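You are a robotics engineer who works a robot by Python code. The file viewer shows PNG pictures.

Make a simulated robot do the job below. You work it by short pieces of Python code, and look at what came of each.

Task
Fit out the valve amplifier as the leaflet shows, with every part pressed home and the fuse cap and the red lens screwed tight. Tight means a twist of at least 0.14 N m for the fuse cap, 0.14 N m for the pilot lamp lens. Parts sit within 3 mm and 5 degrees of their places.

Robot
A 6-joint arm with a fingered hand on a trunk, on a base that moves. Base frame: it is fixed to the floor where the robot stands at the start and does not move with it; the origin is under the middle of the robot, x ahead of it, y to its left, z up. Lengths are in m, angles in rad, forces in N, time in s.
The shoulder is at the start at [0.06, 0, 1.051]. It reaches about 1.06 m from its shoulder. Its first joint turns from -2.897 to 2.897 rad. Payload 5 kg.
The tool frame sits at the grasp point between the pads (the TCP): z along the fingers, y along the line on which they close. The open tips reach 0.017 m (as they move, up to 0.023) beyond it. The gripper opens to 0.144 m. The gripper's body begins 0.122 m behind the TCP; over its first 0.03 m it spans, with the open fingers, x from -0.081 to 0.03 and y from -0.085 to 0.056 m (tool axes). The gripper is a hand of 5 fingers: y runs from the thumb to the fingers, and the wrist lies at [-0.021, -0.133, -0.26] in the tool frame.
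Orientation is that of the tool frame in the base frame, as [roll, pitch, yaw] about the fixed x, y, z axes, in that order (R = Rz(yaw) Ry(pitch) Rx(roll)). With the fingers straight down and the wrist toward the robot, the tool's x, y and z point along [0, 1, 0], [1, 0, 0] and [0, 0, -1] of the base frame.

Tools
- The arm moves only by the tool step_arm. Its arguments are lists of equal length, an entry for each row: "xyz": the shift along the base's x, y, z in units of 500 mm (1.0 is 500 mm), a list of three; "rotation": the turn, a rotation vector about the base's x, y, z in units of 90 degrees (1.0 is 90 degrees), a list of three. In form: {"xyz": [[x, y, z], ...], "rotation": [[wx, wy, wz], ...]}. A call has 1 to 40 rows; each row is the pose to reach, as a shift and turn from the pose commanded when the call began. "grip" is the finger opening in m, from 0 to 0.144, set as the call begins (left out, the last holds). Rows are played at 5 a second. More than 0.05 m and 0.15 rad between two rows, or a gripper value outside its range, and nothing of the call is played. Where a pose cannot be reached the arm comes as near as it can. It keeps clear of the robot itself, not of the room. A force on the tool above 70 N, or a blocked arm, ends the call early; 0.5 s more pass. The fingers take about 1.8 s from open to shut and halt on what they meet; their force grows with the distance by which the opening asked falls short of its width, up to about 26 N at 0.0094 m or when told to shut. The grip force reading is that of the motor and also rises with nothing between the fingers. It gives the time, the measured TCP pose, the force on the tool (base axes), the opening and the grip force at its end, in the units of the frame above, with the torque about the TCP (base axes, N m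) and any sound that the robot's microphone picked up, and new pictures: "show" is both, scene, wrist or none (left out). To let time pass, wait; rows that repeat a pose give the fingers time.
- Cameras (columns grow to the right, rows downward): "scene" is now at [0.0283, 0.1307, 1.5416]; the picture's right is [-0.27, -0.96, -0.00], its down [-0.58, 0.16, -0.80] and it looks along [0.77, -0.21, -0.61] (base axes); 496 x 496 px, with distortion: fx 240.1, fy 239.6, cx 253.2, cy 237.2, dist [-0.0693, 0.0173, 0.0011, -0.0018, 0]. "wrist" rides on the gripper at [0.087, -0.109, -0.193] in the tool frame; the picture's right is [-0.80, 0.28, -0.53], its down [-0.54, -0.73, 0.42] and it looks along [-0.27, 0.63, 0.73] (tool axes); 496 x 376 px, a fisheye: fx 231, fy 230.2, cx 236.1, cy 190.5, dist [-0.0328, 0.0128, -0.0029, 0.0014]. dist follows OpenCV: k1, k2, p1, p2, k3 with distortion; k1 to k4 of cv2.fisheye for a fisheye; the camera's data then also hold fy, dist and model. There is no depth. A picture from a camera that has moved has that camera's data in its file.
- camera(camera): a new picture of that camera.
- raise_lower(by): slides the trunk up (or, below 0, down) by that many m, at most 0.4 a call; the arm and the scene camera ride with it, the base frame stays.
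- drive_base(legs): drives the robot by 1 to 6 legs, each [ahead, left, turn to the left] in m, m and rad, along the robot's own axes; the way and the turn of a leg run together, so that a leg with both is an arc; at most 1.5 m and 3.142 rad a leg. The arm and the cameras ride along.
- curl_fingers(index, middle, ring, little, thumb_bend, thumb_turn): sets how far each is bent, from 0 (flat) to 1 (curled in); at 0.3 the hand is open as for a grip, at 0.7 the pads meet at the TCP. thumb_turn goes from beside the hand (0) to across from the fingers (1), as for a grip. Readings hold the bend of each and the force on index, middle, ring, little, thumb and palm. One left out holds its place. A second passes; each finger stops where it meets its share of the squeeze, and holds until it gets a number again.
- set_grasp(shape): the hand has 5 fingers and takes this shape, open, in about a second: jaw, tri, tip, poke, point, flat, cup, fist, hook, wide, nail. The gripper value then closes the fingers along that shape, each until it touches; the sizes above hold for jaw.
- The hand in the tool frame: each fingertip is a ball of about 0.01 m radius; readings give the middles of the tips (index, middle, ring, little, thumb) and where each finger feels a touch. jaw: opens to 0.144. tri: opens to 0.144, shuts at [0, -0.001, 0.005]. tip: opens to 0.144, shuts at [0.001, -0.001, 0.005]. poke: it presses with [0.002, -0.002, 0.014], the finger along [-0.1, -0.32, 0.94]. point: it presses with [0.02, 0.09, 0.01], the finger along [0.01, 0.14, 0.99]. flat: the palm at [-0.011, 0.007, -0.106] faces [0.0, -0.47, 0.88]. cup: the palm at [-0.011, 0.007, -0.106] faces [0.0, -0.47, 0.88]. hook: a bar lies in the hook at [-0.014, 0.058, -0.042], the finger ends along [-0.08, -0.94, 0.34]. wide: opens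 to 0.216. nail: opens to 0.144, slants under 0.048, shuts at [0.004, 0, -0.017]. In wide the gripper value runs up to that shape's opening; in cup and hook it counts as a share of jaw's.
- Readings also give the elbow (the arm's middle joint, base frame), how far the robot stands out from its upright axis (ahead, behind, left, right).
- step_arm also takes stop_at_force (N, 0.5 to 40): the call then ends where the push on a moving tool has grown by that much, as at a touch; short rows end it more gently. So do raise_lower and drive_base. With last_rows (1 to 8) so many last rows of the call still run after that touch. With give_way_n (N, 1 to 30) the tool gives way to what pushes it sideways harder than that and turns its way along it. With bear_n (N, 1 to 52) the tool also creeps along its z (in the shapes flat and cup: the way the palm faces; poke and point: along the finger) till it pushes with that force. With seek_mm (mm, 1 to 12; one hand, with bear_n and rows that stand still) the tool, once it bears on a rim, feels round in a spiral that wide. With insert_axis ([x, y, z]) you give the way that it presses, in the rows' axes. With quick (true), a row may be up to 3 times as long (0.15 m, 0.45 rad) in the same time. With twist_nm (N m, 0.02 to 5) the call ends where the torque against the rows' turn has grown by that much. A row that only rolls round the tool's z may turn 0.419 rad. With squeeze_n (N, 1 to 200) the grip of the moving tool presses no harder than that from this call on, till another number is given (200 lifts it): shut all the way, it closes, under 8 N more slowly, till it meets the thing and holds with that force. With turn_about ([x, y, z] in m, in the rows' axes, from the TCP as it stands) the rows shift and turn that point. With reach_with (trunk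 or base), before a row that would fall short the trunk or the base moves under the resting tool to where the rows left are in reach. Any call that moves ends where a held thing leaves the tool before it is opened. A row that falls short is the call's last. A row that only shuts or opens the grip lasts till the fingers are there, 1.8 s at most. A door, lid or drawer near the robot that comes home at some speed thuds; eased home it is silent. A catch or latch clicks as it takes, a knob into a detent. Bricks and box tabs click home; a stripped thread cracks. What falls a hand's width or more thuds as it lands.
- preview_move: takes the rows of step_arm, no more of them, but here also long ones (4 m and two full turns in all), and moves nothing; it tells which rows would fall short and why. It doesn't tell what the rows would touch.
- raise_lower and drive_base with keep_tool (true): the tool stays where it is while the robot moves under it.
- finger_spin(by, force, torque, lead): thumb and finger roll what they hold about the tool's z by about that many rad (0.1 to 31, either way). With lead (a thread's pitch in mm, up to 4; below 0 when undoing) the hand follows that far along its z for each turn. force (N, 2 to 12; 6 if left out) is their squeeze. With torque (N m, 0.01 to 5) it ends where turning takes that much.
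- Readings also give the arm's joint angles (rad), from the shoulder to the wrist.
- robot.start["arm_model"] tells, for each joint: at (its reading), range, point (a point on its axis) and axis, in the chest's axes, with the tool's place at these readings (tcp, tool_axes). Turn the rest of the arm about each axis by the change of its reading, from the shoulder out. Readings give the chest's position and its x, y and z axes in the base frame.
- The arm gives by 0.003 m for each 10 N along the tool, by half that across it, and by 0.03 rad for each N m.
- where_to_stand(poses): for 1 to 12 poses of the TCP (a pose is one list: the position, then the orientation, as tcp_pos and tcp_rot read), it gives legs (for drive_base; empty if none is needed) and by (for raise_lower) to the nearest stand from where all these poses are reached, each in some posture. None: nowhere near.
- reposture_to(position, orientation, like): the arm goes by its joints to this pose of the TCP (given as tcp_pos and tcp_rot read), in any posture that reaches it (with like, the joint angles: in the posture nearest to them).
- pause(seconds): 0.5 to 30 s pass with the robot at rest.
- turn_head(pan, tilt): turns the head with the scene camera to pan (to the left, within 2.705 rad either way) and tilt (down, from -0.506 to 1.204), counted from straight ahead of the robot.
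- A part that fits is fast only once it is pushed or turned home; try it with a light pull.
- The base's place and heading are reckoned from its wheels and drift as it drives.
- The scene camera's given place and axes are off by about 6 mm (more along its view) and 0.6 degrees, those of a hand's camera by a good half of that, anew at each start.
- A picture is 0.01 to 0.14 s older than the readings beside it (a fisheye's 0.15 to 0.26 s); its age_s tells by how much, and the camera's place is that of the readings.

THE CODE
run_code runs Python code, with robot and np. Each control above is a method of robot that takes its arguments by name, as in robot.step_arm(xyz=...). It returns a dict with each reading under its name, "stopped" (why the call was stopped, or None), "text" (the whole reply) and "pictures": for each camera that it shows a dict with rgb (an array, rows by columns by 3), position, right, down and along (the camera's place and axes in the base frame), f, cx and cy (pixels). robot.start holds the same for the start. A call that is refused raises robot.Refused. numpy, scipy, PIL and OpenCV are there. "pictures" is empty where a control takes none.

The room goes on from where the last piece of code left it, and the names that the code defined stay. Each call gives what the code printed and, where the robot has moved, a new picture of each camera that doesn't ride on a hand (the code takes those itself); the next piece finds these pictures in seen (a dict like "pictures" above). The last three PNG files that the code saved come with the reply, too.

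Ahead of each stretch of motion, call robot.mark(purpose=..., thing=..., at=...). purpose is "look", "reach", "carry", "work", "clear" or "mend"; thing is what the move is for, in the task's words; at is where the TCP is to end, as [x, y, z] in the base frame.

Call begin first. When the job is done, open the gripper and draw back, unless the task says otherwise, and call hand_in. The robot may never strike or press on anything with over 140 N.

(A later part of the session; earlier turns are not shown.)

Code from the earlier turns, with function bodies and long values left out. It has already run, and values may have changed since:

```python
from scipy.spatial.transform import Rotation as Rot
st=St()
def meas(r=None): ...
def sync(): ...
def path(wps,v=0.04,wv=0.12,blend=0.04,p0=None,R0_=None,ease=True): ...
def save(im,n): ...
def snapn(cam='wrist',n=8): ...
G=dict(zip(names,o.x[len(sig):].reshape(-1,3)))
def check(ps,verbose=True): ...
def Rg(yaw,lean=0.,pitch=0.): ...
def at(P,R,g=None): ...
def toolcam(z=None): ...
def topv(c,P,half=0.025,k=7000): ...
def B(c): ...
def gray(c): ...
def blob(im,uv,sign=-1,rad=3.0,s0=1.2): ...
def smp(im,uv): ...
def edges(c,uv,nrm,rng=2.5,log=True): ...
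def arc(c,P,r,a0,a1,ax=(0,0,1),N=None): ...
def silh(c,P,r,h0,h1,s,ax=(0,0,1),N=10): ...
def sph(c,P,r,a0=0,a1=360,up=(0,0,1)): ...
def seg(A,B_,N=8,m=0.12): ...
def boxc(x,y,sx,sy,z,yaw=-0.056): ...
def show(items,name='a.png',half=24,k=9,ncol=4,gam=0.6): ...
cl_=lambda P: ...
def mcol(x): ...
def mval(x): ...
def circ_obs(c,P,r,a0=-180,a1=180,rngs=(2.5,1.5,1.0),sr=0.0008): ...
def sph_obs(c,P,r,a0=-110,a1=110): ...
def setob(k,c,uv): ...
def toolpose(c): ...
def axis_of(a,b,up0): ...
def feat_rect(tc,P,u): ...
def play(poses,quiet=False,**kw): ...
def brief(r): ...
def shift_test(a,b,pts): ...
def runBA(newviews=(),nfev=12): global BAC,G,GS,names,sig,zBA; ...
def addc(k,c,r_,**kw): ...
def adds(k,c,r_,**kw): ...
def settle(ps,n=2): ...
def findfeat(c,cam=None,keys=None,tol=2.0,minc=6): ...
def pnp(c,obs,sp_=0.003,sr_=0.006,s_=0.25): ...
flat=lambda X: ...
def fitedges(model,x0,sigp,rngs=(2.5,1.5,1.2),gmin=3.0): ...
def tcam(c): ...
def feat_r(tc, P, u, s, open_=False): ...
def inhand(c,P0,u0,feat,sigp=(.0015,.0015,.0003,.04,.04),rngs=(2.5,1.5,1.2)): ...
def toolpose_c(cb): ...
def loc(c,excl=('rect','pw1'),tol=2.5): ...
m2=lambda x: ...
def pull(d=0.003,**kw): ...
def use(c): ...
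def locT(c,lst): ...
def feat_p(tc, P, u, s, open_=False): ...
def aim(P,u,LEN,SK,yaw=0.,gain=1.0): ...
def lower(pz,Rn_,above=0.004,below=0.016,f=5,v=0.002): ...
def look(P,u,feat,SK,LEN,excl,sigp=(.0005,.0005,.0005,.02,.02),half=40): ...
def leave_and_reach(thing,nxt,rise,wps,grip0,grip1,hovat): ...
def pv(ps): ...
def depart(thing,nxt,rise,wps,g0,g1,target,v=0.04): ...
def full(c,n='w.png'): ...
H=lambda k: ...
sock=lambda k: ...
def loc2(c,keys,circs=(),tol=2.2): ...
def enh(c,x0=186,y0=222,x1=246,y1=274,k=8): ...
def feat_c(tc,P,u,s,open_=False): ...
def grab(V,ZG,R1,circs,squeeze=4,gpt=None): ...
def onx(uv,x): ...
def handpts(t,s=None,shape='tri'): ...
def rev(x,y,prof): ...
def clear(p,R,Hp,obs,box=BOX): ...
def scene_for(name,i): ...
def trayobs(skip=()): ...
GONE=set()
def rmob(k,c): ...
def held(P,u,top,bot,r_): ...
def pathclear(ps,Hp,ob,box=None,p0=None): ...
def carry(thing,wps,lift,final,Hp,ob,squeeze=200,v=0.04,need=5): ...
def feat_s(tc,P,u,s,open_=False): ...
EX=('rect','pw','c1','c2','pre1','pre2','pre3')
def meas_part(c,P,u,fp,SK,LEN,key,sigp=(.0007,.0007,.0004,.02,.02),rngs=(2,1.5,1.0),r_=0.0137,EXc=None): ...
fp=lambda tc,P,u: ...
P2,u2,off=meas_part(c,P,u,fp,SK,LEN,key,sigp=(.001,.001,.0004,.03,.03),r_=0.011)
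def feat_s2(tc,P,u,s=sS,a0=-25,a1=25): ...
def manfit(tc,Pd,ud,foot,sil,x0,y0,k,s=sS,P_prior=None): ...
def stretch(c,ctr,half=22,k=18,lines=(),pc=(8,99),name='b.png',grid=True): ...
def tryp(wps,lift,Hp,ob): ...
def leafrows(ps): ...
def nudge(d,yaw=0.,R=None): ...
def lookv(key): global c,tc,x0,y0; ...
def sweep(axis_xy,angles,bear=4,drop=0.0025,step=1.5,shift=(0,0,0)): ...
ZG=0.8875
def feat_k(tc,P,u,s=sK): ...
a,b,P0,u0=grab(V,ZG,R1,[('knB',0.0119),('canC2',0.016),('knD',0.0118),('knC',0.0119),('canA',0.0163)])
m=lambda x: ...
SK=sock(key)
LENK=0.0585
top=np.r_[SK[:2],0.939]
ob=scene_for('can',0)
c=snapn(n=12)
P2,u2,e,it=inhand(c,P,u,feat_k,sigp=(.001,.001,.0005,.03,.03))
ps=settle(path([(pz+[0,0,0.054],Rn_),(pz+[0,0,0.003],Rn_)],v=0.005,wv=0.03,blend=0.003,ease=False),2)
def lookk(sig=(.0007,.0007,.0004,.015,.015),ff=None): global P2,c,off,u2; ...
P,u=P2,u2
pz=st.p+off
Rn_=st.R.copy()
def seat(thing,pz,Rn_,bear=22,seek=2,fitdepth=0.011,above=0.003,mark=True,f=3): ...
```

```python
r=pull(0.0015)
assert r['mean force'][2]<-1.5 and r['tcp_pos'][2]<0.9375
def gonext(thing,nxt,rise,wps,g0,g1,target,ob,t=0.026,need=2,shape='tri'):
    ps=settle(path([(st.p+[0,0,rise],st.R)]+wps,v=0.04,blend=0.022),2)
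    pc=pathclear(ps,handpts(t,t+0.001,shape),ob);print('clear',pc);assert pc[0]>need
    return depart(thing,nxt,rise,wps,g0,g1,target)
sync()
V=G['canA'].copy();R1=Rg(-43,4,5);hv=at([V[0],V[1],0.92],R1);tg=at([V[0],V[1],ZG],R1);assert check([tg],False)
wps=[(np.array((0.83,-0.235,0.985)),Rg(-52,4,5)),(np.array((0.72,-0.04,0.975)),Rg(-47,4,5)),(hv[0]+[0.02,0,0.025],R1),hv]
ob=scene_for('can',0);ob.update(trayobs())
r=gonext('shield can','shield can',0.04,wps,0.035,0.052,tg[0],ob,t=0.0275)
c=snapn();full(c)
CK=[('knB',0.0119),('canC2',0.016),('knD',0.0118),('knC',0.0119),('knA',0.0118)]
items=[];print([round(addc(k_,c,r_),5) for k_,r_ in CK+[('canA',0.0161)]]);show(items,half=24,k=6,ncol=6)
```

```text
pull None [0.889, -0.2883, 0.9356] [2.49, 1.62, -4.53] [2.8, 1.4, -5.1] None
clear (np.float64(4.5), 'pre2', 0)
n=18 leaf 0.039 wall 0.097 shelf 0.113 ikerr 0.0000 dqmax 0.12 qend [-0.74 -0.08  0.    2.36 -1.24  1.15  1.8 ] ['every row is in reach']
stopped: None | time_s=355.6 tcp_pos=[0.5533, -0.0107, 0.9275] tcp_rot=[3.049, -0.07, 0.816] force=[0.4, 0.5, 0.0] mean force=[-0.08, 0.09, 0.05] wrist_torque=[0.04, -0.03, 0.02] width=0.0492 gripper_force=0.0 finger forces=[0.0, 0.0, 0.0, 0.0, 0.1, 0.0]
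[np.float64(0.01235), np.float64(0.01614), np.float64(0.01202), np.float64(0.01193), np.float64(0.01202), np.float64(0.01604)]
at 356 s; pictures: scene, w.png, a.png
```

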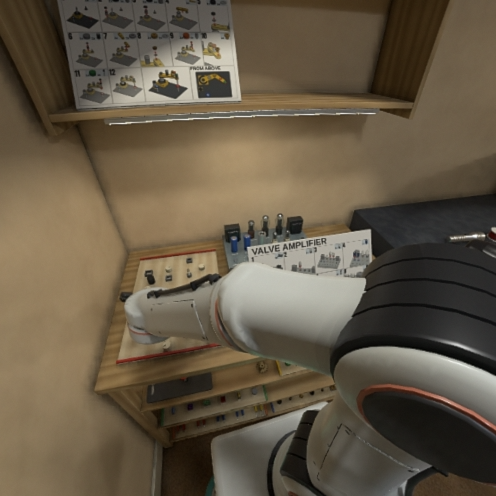

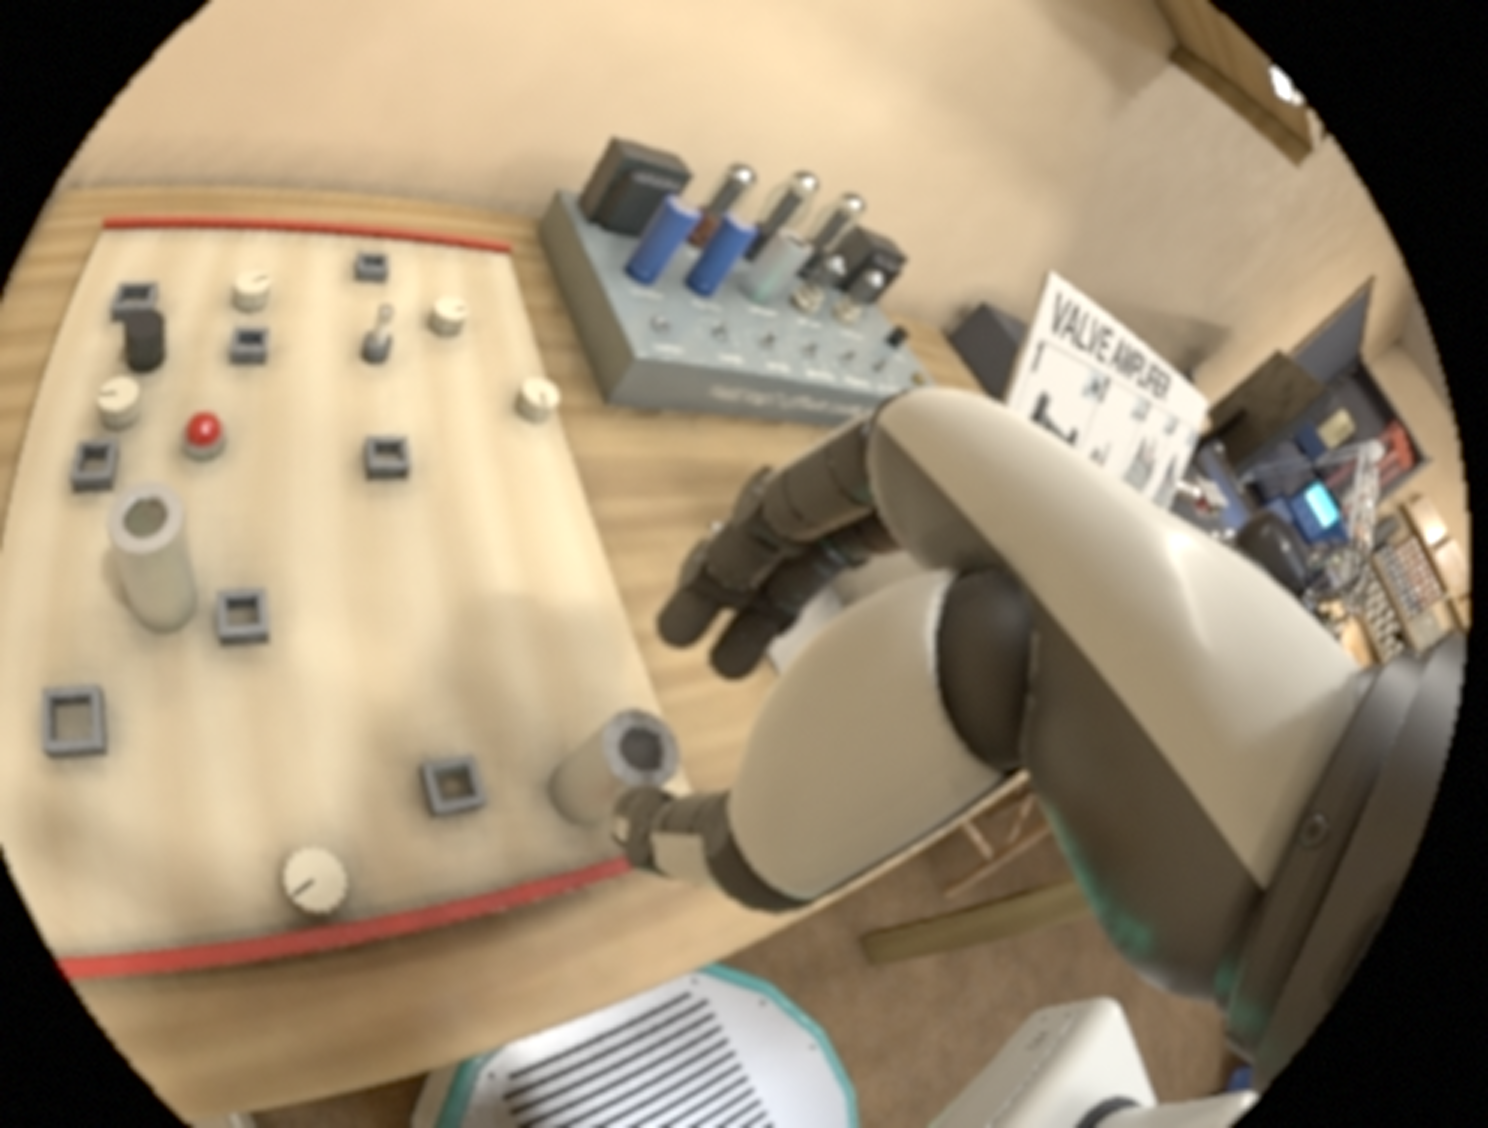

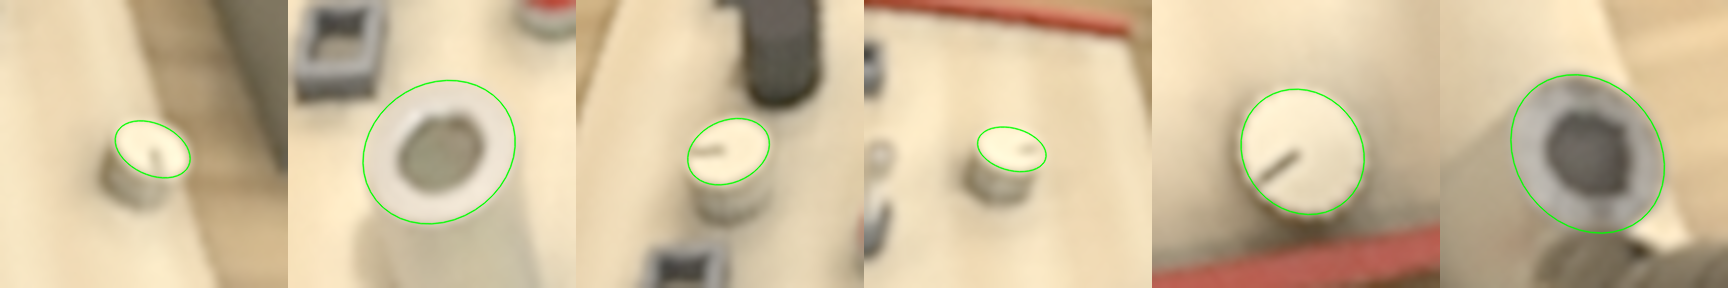

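```python
old=G['canA'].copy();runBA([c]);print(G['canA'],G['canA']-old,G['knA']);assert np.linalg.norm(G['canA']-old)<0.002
def can_pick_carry(name,key,idx,CKs,Rf,mid,lift=0.03):
    global a,b,P,u,SK,top,ob,c,P2,u2,ZG
    use(c);V=G[name].copy();ZG=V[2]-0.007
    robot.mark(purpose='reach',thing='shield can',at=list(map(float,at([V[0],V[1],ZG],R1)[0])))
    a,b,P0,u0=grab(V,ZG,R1,CKs)
    P,u,e,it0=inhand(b,P0,u0,lambda tc,P,u:feat_k(tc,P,u)[:3],sigp=(.001,.001,.0003,.005,.005));print(P,u)
    assert min(np.array(st.r['finger forces'])[[0,1,4]])>0.4 and np.linalg.norm(P-P0)<0.003
    use(b);SK=sock(key);top=np.r_[SK[:2],0.939];pz=top-Rf@(P-LENK*u)
    GONE.add(name) if isinstance(GONE,set) else GONE.append(name)
    ob=scene_for('can',idx);ob.update(trayobs())
    Hp=np.r_[handpts(0.022,0.025),held(P,u,0.007,0.0585-0.014,0.0162)]
    r=carry('shield can',mid+[(pz+[-0.018,0.0,0.022],Rf),(pz+[0,0,0.007],Rf)],lift,pz-[0,0,0.065],Hp,ob)
    c=snapn(n=12);loc(c,EX);use(c)
    P2,u2,e,it=inhand(c,P,u,feat_k,sigp=(.001,.001,.0005,.03,.03));print(P2,u2,e)
    print('off',((top-(st.p+st.R@(P2-LENK*u2)))*1e3).round(1),st.R@u2)
    show([it0,it,(tcam(c),P+[0,0,0.015],[])],half=40,k=7,ncol=3)
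Rf=Rg(-43,4,5)
can_pick_carry('canA','pre2',1,CK,Rf,[(np.array((0.62,-0.005,0.98)),R1),(np.array((0.76,-0.07,1.01)),R1),(np.array((0.83,-0.28,1.03)),Rf)])
```

```text
hand-eye [-0.0033  0.004  -0.0005  0.0078 -0.0042  0.0051] +- [0.0003 0.0003 0.0014 0.0009 0.0009 0.0009] rms 0.9
[ 0.552  -0.0102  0.8947] [ 0.0003  0.     -0.    ] [0.5429 0.1172 0.8465]
stopped: None | time_s=358.8 tcp_pos=[0.5518, -0.0106, 0.8918] tcp_rot=[3.053, -0.077, 0.823] force=[-0.9, -0.1, 0.4] mean force=[-0.16, -0.18, 0.07] wrist_torque=[0.0, 0.03, -0.01] width=0.0244 gripper_force=2.8 finger forces=[2.7, 1.1, 0.0, 0.0, 4.0, 0.1]
    touch : [[0.0086, 0.0143, 0.0047], [-0.0081, 0.0148, 0.0052], None, None, [-0.0009, -0.0162, 0.0052]]
[[0.0133, 0.0209, 0.0056], [-0.013, 0.0231, 0.0049], [-0.0346, -0.0099, -0.0837], [-0.0506, -0.0099, -0.0931], [0.0, -0.0263, 0.0036]]
locT [0.18 0.16 0.26 0.08 0.1 ] [ 0.0003 -0.0003 -0.0012  0.001   0.0013  0.    ]
locT [0.16 0.19 0.25 0.16 0.08] [ 0.0004 -0.0005 -0.001   0.001   0.0013 -0.0001]
between [ 0.0001 -0.0002  0.0003]
P0 [ 0.0003 -0.0005  0.0042] [ 0.0759  0.0865 -0.9933]
[0.0001 0.0003 0.0041] [ 0.0653  0.079  -0.9947]
clearance (np.float64(28.3), 'pre1', 18)
n=21 leaf 0.058 wall 0.089 shelf 0.081 ikerr 0.0000 dqmax 0.11 qend [ 0.17  0.5   0.    1.39 -0.76  0.77  0.76] ['every row is in reach']
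stopped: None | time_s=363.8 tcp_pos=[0.8886, -0.3451, 1.0083] tcp_rot=[3.055, -0.066, 0.815] force=[-0.2, -0.3, -0.3] mean force=[0.23, 0.0, -0.04] wrist_torque=[0.04, -0.03, 0.02] width=0.0208 gripper_force=26.3 finger forces=[14.5, 11.9, 0.0, 0.0, 24.6, 0.1]
    touch : [[0.007, 0.0154, 0.0048], [-0.0089, 0.0152, 0.0051], None, None, [-0.0002, -0.0162, 0.0052]]
[[0.0119, 0.0203, 0.0064], [-0.0134, 0.0212, 0.0053], [-0.0359, -0.0059, -0.0933], [-0.0534, -0.008, -0.0999], [0.0008, -0.0227, 0.0036]]
loc 37 res 0.22 [ 0.0004 -0.0002 -0.0009 -0.0008 -0.0006 -0.0001]
[-0.0006  0.0012  0.005 ] [ 0.0855  0.0705 -0.9938] [0.0002 0.0002 0.0004 0.0035 0.0024]
off [ 0.6  3.5 -5.4] [0.0016 0.0265 0.9996]
at 364 s; pictures: scene, a.png
```

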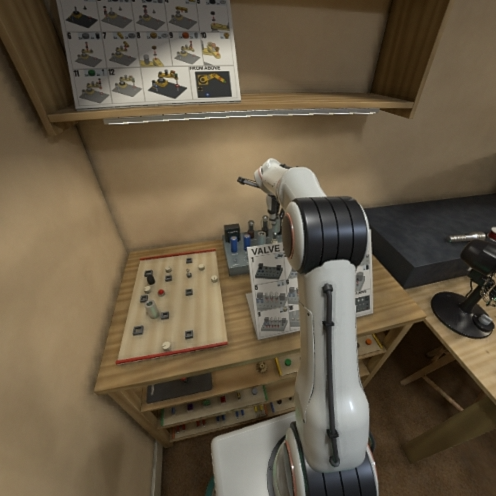

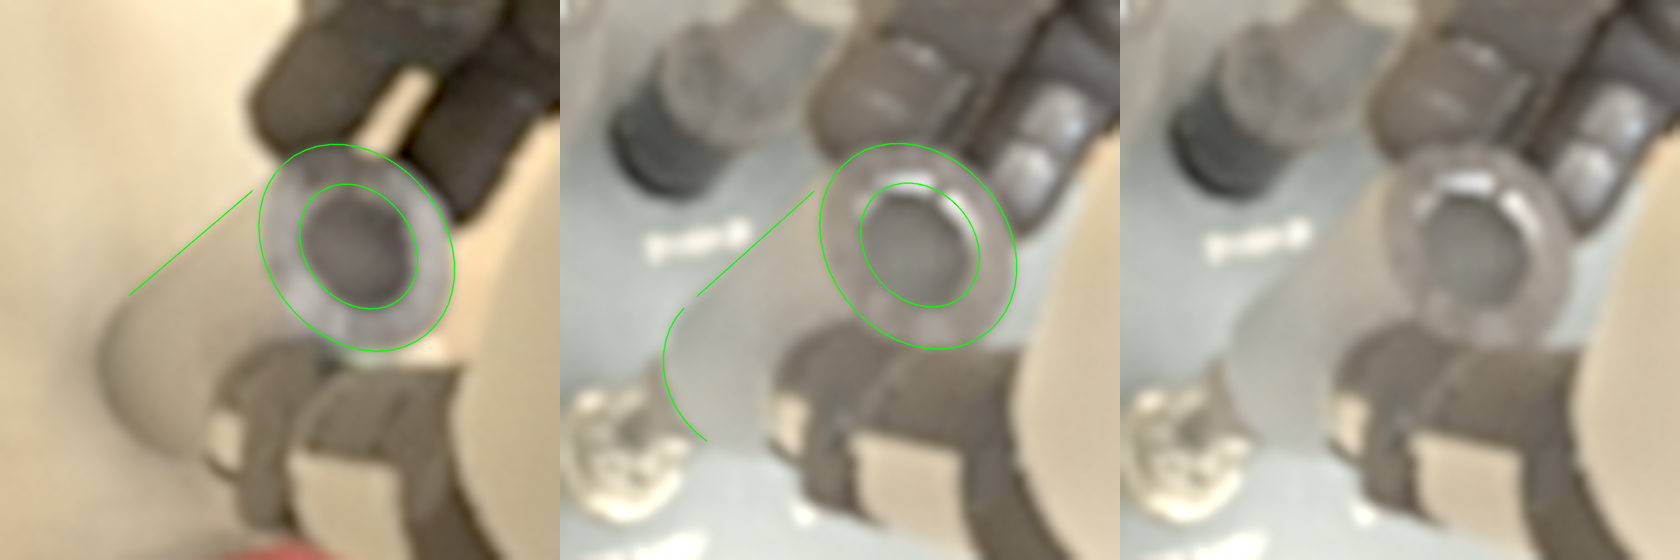

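```python
def can_finish():
    global P,u,pz,Rn_,r
    P,u=P2,u2
    pz,Rn_=aim(P,u,LENK,SK,gain=0.8);print(pz,clear(pz-[0,0,0.012],Rn_,handpts(0.022,0.023),ob))
    robot.mark(purpose='carry',thing='shield can',at=list(map(float,pz-[0,0,0.011])))
    ps=settle(path([(pz+[0,0,0.055],Rn_),(pz+[0,0,0.003],Rn_)],v=0.005,wv=0.03,blend=0.003,ease=False),2)
    r=play(ps,stop_at_force=3);lookk()
    assert not r['stopped'] and np.linalg.norm(off[:2])<0.0025
    P,u=P2,u2;pz=st.p+off;Rn_=st.R.copy()
    r=seat('shield can',pz,Rn_,above=0.0015,seek=2,fitdepth=0.011,f=5)
def pull2(F=3.0):
    """ease off the push and pull lightly, in one move"""
    f0=st.r['force'][2];p_=st.p.copy();z0=meas()[0][2];d=max(f0,0)*0.0007+0.003
    r=play([(p_+[0,0,d*k],st.R) for k in(0.5,1,1,1)],quiet=True)
    for i in range(3):
        if r['mean force'][2]<-1.8 or r['tcp_pos'][2]-z0>0.003: break
        r=play([(st.p+[0,0,0.0015],st.R)]*3,quiet=True)
    ok=r['mean force'][2]<-1.8;print('pull',ok,'rose',round((r['tcp_pos'][2]-z0)*1e3,1),r['mean force'],r['force'],r.get('heard'));return ok
can_finish();lookk()
```

```text
[ 0.8894 -0.3431  0.9486] (np.float64(0.01080579903136015), 'pw2')
stopped: None | time_s=366.8 tcp_pos=[0.889, -0.3426, 0.9511] tcp_rot=[3.067, -0.086, 0.818] force=[-0.5, -0.1, 0.1] mean force=[-0.37, -0.23, -0.39] wrist_torque=[0.0, 0.03, -0.02] width=0.0209 gripper_force=25.9 finger forces=[14.0, 12.5, 0.0, 0.0, 24.5, 0.1]
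    touch : [[0.0082, 0.0146, 0.005], [-0.0083, 0.0147, 0.0051], None, None, [0.0001, -0.0165, 0.0048]]
loc 42 res 0.21 [ 0.0002  0.0006 -0.0002 -0.0006 -0.0004 -0.0009]
[-0.0005  0.0012  0.005 ] [ 0.084   0.0617 -0.9946] [ 0.889  -0.3426  0.9511] [ 0.8889 -0.3416  0.9515]
off [-0.3 -1.3 -2.9] [-0.0107  0.0087  0.9999]
stopped: stopped in row 13: the force on the tool changed by as much as was asked; the commanded pose now lies on the row's line, as far along as the tool got | time_s=370.3 tcp_pos=[0.8899, -0.3454, 0.9352] tcp_rot=[3.066, -0.086, 0.812] force=[1.1, -2.0, 1.5] wrist_torque=[0.04, -0.02, -0.08] width=0.0211 gripper_force=26.0 finger forces=[14.1, 13.2, 0.1, 0.0, 24.9, 0.0]
    touch : [[0.0096, 0.0155, 0.0048], [-0.0091, 0.0155, 0.0046], None, None, [0.0001, -0.0163, 0.0049]]
    heard : snap
depth mm 13.4 side [ 1.2 -2.4]
loc 44 res 0.17 [-0.0002  0.0009  0.0001 -0.0001  0.0001  0.0006]
[-0.0009  0.0014  0.0051] [ 0.0733  0.0588 -0.9956] [ 0.8899 -0.3454  0.9352] [ 0.8894 -0.3439  0.9356]
off [-1.2  0.9 13.1] [-0.02    0.0026  0.9998]
at 370 s; pictures: scene, a.png
```

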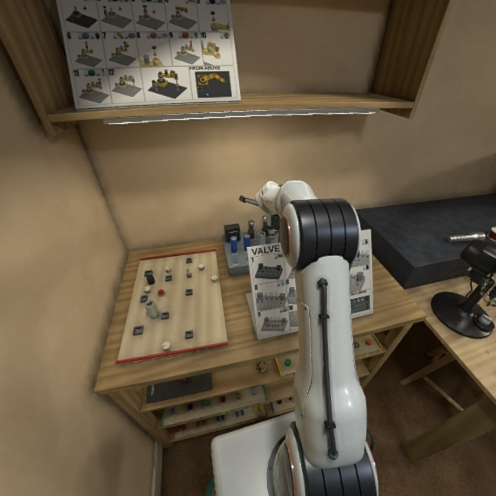

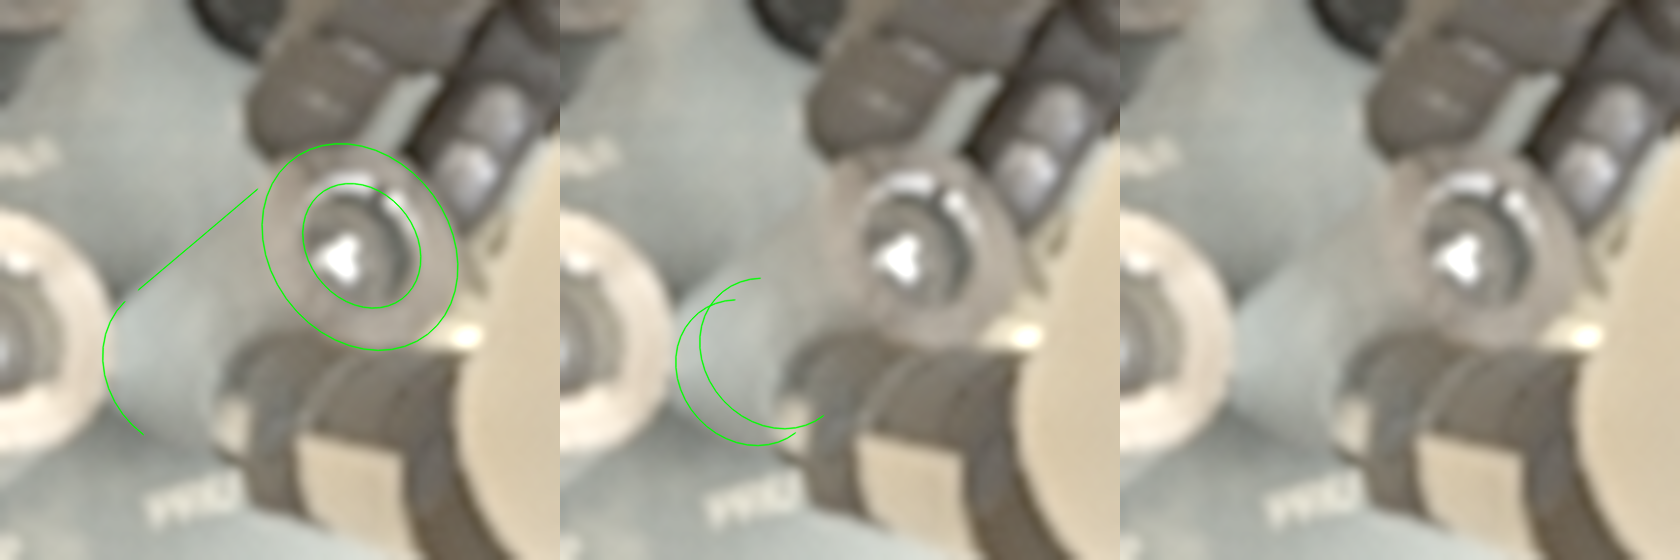

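```python
sync();assert pull2()
sync()
V=G['canC2'].copy();R1=Rg(-8,6,6);hv=at([V[0],V[1],0.92],R1);tg=at([V[0],V[1],V[2]-0.007],R1);assert check([tg])
print(clear(*tg,handpts(0.036,0.037),trayobs(('canC2',)),{}))
wps=[(np.array((0.83,-0.28,0.985)),Rg(-41,4,5)),(np.array((0.74,0.03,0.975)),Rg(-18,5,6)),(hv[0]+[0.005,-0.015,0.025],R1),hv]
ob=scene_for('can',1);ob.update(trayobs())
r=gonext('shield can','shield can',0.04,wps,0.035,0.052,tg[0],ob,t=0.0275)
c=snapn();full(c)
CK=[('knD',0.0118),('fcapT',0.0125),('knA',0.0118)]
items=[];print([round(circ_obs(c,G[k_],r_)[1],5) for k_,r_ in CK+[('canC2',0.0161)]]);show([circ_obs(c,G[k_],r_)[2] for k_,r_ in CK+[('canC2',0.0161)]],half=24,k=6,ncol=6)
```

```text
pull False rose 4.9 [2.17, -2.06, -1.7] [0.1, -1.0, -0.7] pop
Traceback (most recent call last):
  File "code136", line 1, in <module>
    sync();assert pull2()
                  ~~~~~^^
AssertionError
at 371 s; pictures: scene
```

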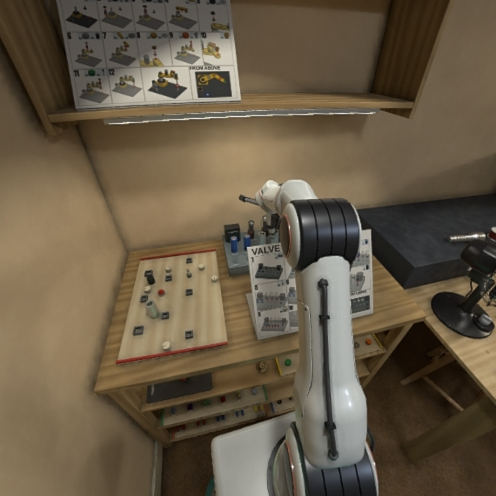

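```python
robot.mark(purpose='mend',thing='shield can',at=list(map(float,pz-[0,0,0.012])))
sync();r=play(settle(path([(st.p+[0,0,0.010],st.R)],v=0.005,ease=False),2));lookk()
assert np.linalg.norm(off[:2])<0.003
P,u=P2,u2;pz=st.p+off*[0.7,0.7,1];Rn_=st.R.copy()
r=lower(pz,Rn_,above=0.0,below=0.024,f=12,v=0.002)
print(r['text'].split('\n')[-1],r.get('heard'));lookk()
```

```text
stopped: None | time_s=372.2 tcp_pos=[0.8894, -0.3431, 0.9498] tcp_rot=[3.066, -0.083, 0.818] force=[-0.3, -0.1, 0.1] mean force=[0.03, 0.18, -0.16] wrist_torque=[0.03, 0.02, -0.01] width=0.0207 gripper_force=26.4 finger forces=[13.6, 13.2, 0.1, 0.0, 26.0, 0.0]
    touch : [[0.0087, 0.0144, 0.0047], [-0.0096, 0.0159, 0.0054], None, None, [0.0, -0.0166, 0.0048]]
loc 42 res 0.16 [-0.0002  0.0001 -0.0012 -0.0003 -0.     -0.0006]
[-0.0008  0.0015  0.0049] [ 0.0731  0.0565 -0.9957] [ 0.8894 -0.3431  0.9498] [ 0.8888 -0.3426  0.9489]
off [-0.7 -0.2 -0.4] [-0.0214  0.0051  0.9998]
stopped: stopped in row 13: the force on the tool changed by as much as was asked; the commanded pose now lies on the row's line, as far along as the tool got | time_s=375.4 tcp_pos=[0.8895, -0.3439, 0.9354] tcp_rot=[3.066, -0.083, 0.818] force=[1.7, -2.5, 2.5] wrist_torque=[0.02, 0.02, 0.0] width=0.0211 gripper_force=26.2 finger forces=[16.7, 14.5, 0.0, 0.0, 25.6, 0.0]
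    touch : [[0.0083, 0.015, 0.0046], [-0.0093, 0.0148, 0.0053], None, None, [-0.0012, -0.0164, 0.0054]]
    heard : snap
depth mm 13.1 side [ 1.2 -1.2]
stopped in row 13: the force on the tool changed by as much as was asked; the commanded pose now lies on the row's line, as far along as the tool got snap
loc 43 res 0.16 [ 0.0003  0.0005 -0.0004 -0.0004 -0.0006 -0.0006]
[-0.0009  0.0017  0.0052] [ 0.0878  0.0486 -0.995 ] [ 0.8895 -0.3439  0.9354] [ 0.8896 -0.3434  0.9354]
off [-1.4  1.9 13.3] [-0.0171  0.0215  0.9996]
at 375 s; pictures: scene, a.png
```

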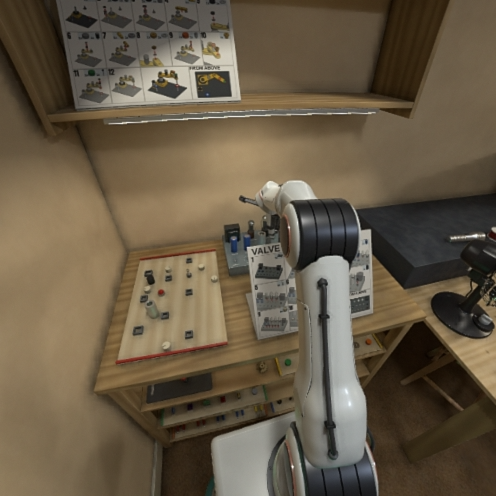

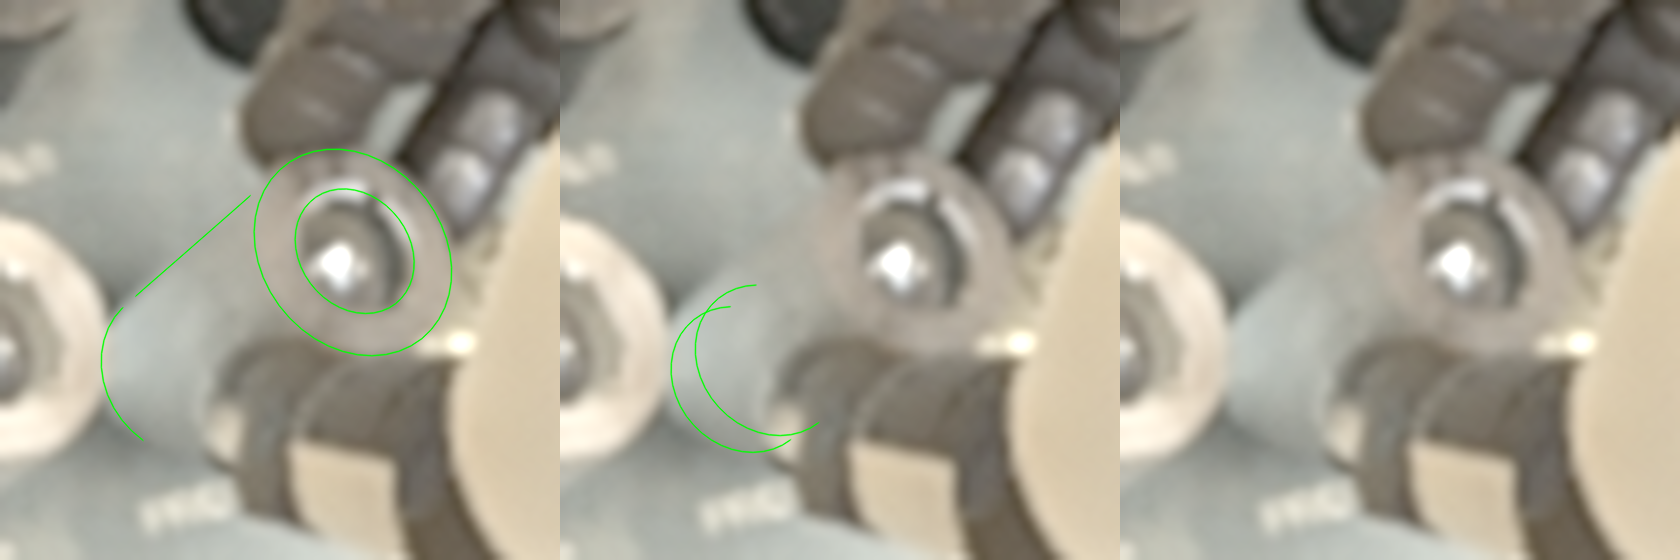

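```python
def pull3(F=2.5):
    f0=max(st.r['force'][2],0);p_=st.p.copy();z0=meas()[0][2];n=int(np.ceil((f0*0.0008+0.004)/0.0006))
    r=play([(p_+[0,0,0.0006*k],st.R) for k in range(1,n+1)],quiet=True,stop_at_force=f0+F)
    rose=r['tcp_pos'][2]-z0;ok=bool(r['stopped']) and rose<0.0022 and not r.get('heard')
    print('pull',ok,'from',f0,'rose',round(rose*1e3,1),r['force'],r.get('heard'),r['stopped']);sync();return ok
robot.mark(purpose='work',thing='shield can',at=list(map(float,st.p)))
sync();ok=pull3()
```

```text
pull True from 2.5 rose 0.1 [1.8, -2.2, -0.1] None stopped in row 6: the force on the tool changed by as much as was asked; the commanded pose now lies on the row's line, as far along as the tool got
at 377 s; pictures: scene
```

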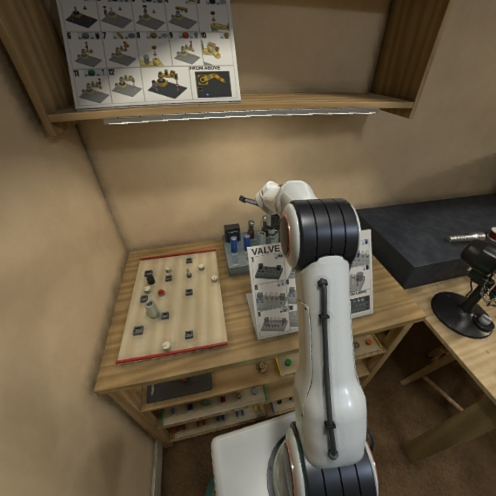

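```python
sync()
V=G['canC2'].copy();R1=Rg(-8,6,6);hv=at([V[0],V[1],0.92],R1);tg=at([V[0],V[1],V[2]-0.007],R1);assert check([tg])
print(clear(*tg,handpts(0.036,0.037),trayobs(('canC2',)),{}))
wps=[(np.array((0.83,-0.28,0.985)),Rg(-41,4,5)),(np.array((0.74,0.03,0.975)),Rg(-18,5,6)),(hv[0]+[0.005,-0.015,0.025],R1),hv]
ob=scene_for('can',1);ob.update(trayobs());n0=len(st.log)
r=gonext('shield can','shield can',0.04,wps,0.035,0.052,tg[0],ob,t=0.0275)
print([L.get('heard') for L in st.log[n0:]])
c=snapn();full(c)
CK=[('knD',0.0118),('fcapT',0.0125),('knA',0.0118)]
print([round(circ_obs(c,G[k_],r_)[1],5) for k_,r_ in CK+[('canC2',0.0161)]]);show([circ_obs(c,G[k_],r_)[2] for k_,r_ in CK+[('canC2',0.0161)]],half=24,k=6,ncol=6)
```

```text
n=1 leaf 0.238 wall 0.051 shelf 0.322 ikerr 0.0000 dqmax 0.88 qend [-0.71  0.29  0.    2.02 -1.32  0.61  1.69] ['every row is in reach']
(np.float64(0.0545838280709071), 'lens')
clear (np.float64(6.6), 'pw2', 0)
n=20 leaf 0.045 wall 0.051 shelf 0.121 ikerr 0.0000 dqmax 0.11 qend [-0.71  0.23  0.    2.   -1.22  0.65  1.54] ['every row is in reach']
stopped: None | time_s=384.0 tcp_pos=[0.6737, 0.1607, 0.9255] tcp_rot=[3.04, -0.107, 1.43] force=[-0.2, -0.2, 0.1] mean force=[-0.11, -0.08, -0.07] wrist_torque=[0.0, -0.01, 0.01] width=0.0514 gripper_force=0.0 finger forces=[0.0, 0.1, 0.0, 0.0, 0.0, 0.0]
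[None, None]
[np.float64(0.01155), np.float64(0.01233), np.float64(0.01193), np.float64(0.01622)]
at 384 s; pictures: scene, w.png, a.png
```

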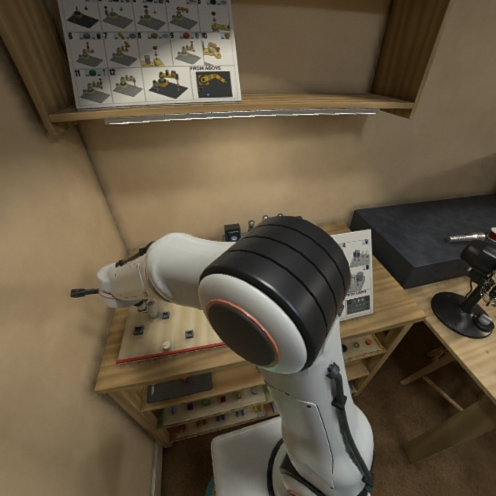

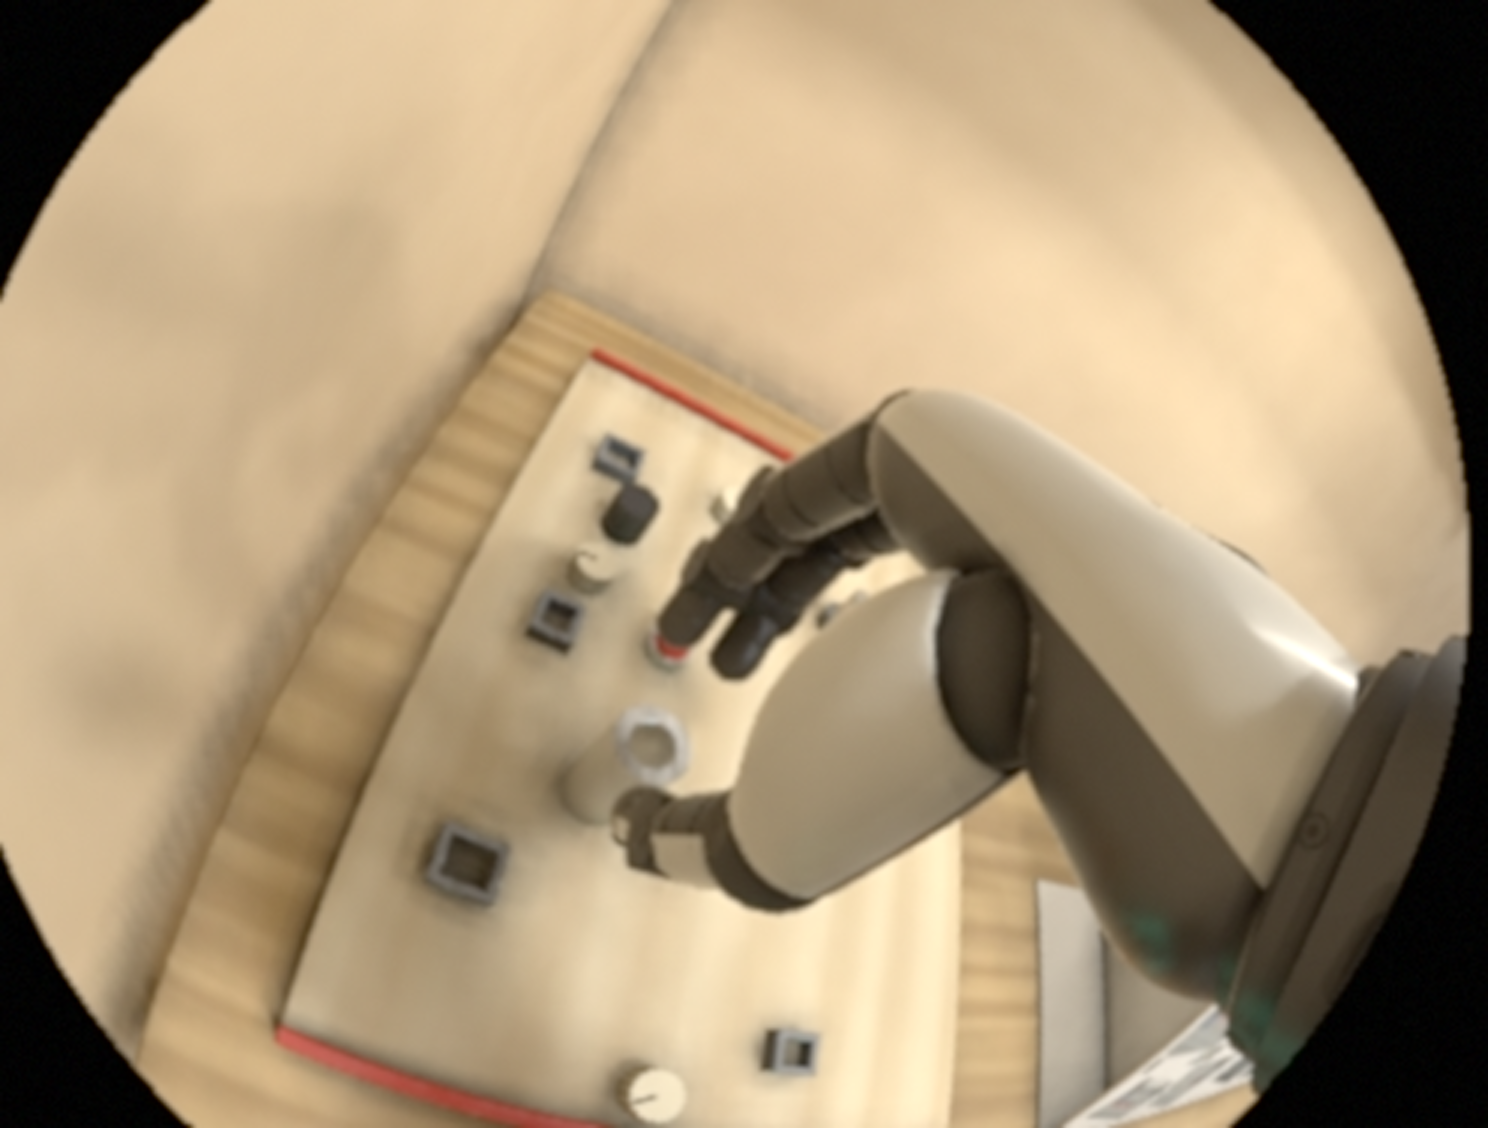

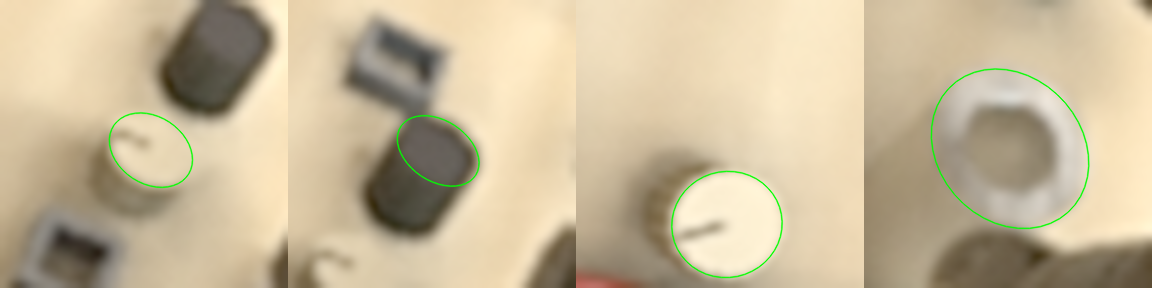

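```python
items=[];[addc(k_,c,r_) for k_,r_ in CK+[('canC2',0.0161)]]
old=G['canC2'].copy();runBA([c]);print(G['canC2'],G['canC2']-old);assert np.linalg.norm(G['canC2']-old)<0.002
Rf=Rg(-46,5.5,5.5)
can_pick_carry('canC2','pre3',2,[('knD',0.0117),('fcapT',0.0125),('canC2',0.0161)][:2]+[('knA',0.0118)],Rf,[(np.array((0.71,0.09,0.97)),Rg(-14,6,6)),(np.array((0.79,-0.10,1.01)),Rg(-32,6,6)),(np.array((0.83,-0.33,1.03)),Rf)])
```

```text
hand-eye [-0.0032  0.004  -0.0005  0.0078 -0.0042  0.0052] +- [0.0003 0.0003 0.0014 0.0009 0.0009 0.0008] rms 0.9
[0.6751 0.1606 0.8944] [-0.0001 -0.0001  0.    ]
stopped: None | time_s=387.3 tcp_pos=[0.6746, 0.1581, 0.8925] tcp_rot=[3.038, -0.105, 1.433] force=[-0.2, -0.1, -0.4] mean force=[0.0, -0.01, 0.31] wrist_torque=[0.01, -0.01, 0.0] width=0.0263 gripper_force=3.8 finger forces=[1.5, 2.0, 0.0, 0.0, 3.8, 0.1]
    touch : [[0.0085, 0.0152, 0.0043], [-0.008, 0.0137, 0.0052], None, None, [-0.0002, -0.0165, 0.005]]
[[0.0131, 0.0227, 0.0064], [-0.0117, 0.0208, 0.0049], [-0.0353, -0.0107, -0.0869], [-0.0508, -0.0103, -0.0946], [-0.0002, -0.0263, 0.0043]]
locT [0.12 0.08 0.09] [-0.0003 -0.0001  0.0001  0.     -0.0003 -0.0011]
locT [0.16 0.01 0.11] [-0.     -0.0003 -0.0003 -0.     -0.0004 -0.0015]
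between [ 0.0003 -0.0002 -0.0002]
P0 [ 0.0024 -0.0004  0.005 ] [ 0.1052  0.1026 -0.9891]
[0.0023 0.0002 0.0049] [ 0.1111  0.0994 -0.9888]
clearance (np.float64(28.1), 'pre2', 20)
n=23 leaf 0.073 wall 0.053 shelf 0.084 ikerr 0.0000 dqmax 0.10 qend [ 0.25  0.52  0.    1.36 -0.71  0.74  0.72] ['every row is in reach']
stopped: None | time_s=392.9 tcp_pos=[0.8867, -0.4034, 1.0095] tcp_rot=[3.042, -0.096, 0.77] force=[0.0, 0.2, -0.6] mean force=[0.28, -0.41, -0.21] wrist_torque=[0.0, 0.03, 0.01] width=0.023 gripper_force=25.4 finger forces=[14.4, 13.6, 0.0, 0.0, 24.6, 0.1]
    touch : [[0.0094, 0.0145, 0.0038], [-0.0074, 0.013, 0.0056], None, None, [0.0009, -0.0158, 0.0045]]
[[0.0114, 0.0221, 0.0049], [-0.0138, 0.0193, 0.0056], [-0.0353, -0.0062, -0.0931], [-0.0526, -0.0072, -0.0995], [0.0018, -0.0234, 0.0042]]
loc 37 res 0.15 [-0.0003 -0.0009 -0.0007 -0.0003  0.0001  0.0004]
[0.0027 0.0006 0.0053] [ 0.062   0.0675 -0.9958] [0.0002 0.0002 0.0004 0.0035 0.0038]
off [-4.4  0.1 -7. ] [-0.0459  0.0001  0.9989]
at 393 s; pictures: scene, a.png
```

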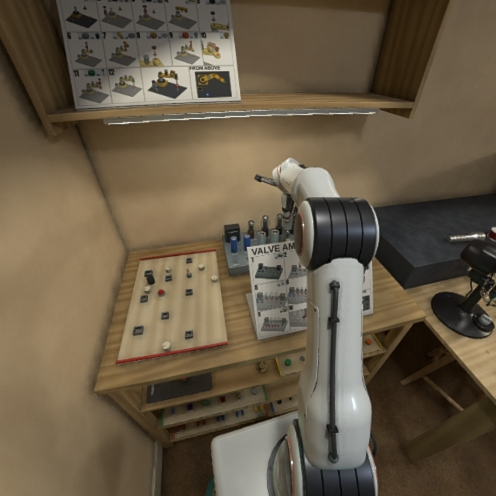

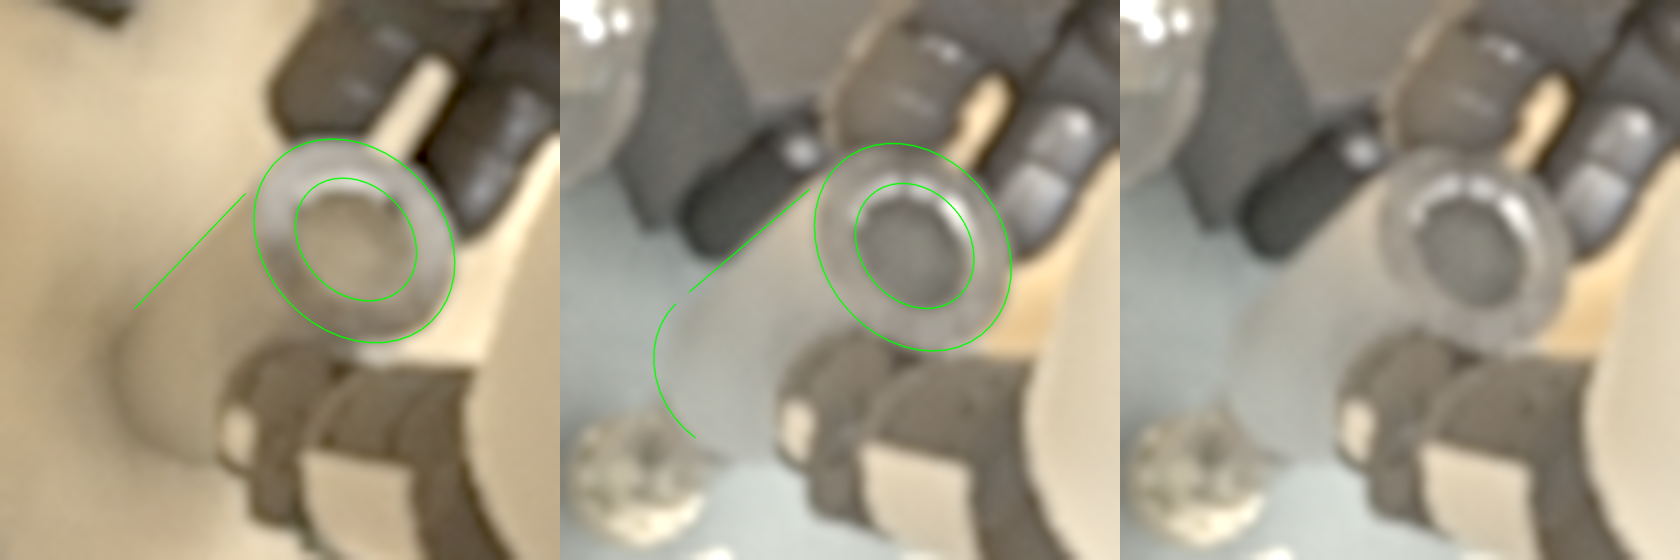

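```python
tc=tcam(c)
x0,y0,k,im1=stretch(tc,P+[0,0,0.03],half=28,k=15,name=None,pc=(25,90));im2=stretch(tc,P+[0,0,0.03],half=28,k=15,name=None,pc=(25,90),lines=feat_k(tc,P2,u2))[3];save(np.hstack([im1,im2]),'b.png');print(x0,y0)
```

```text
183 217
at 393 s; pictures: b.png
```

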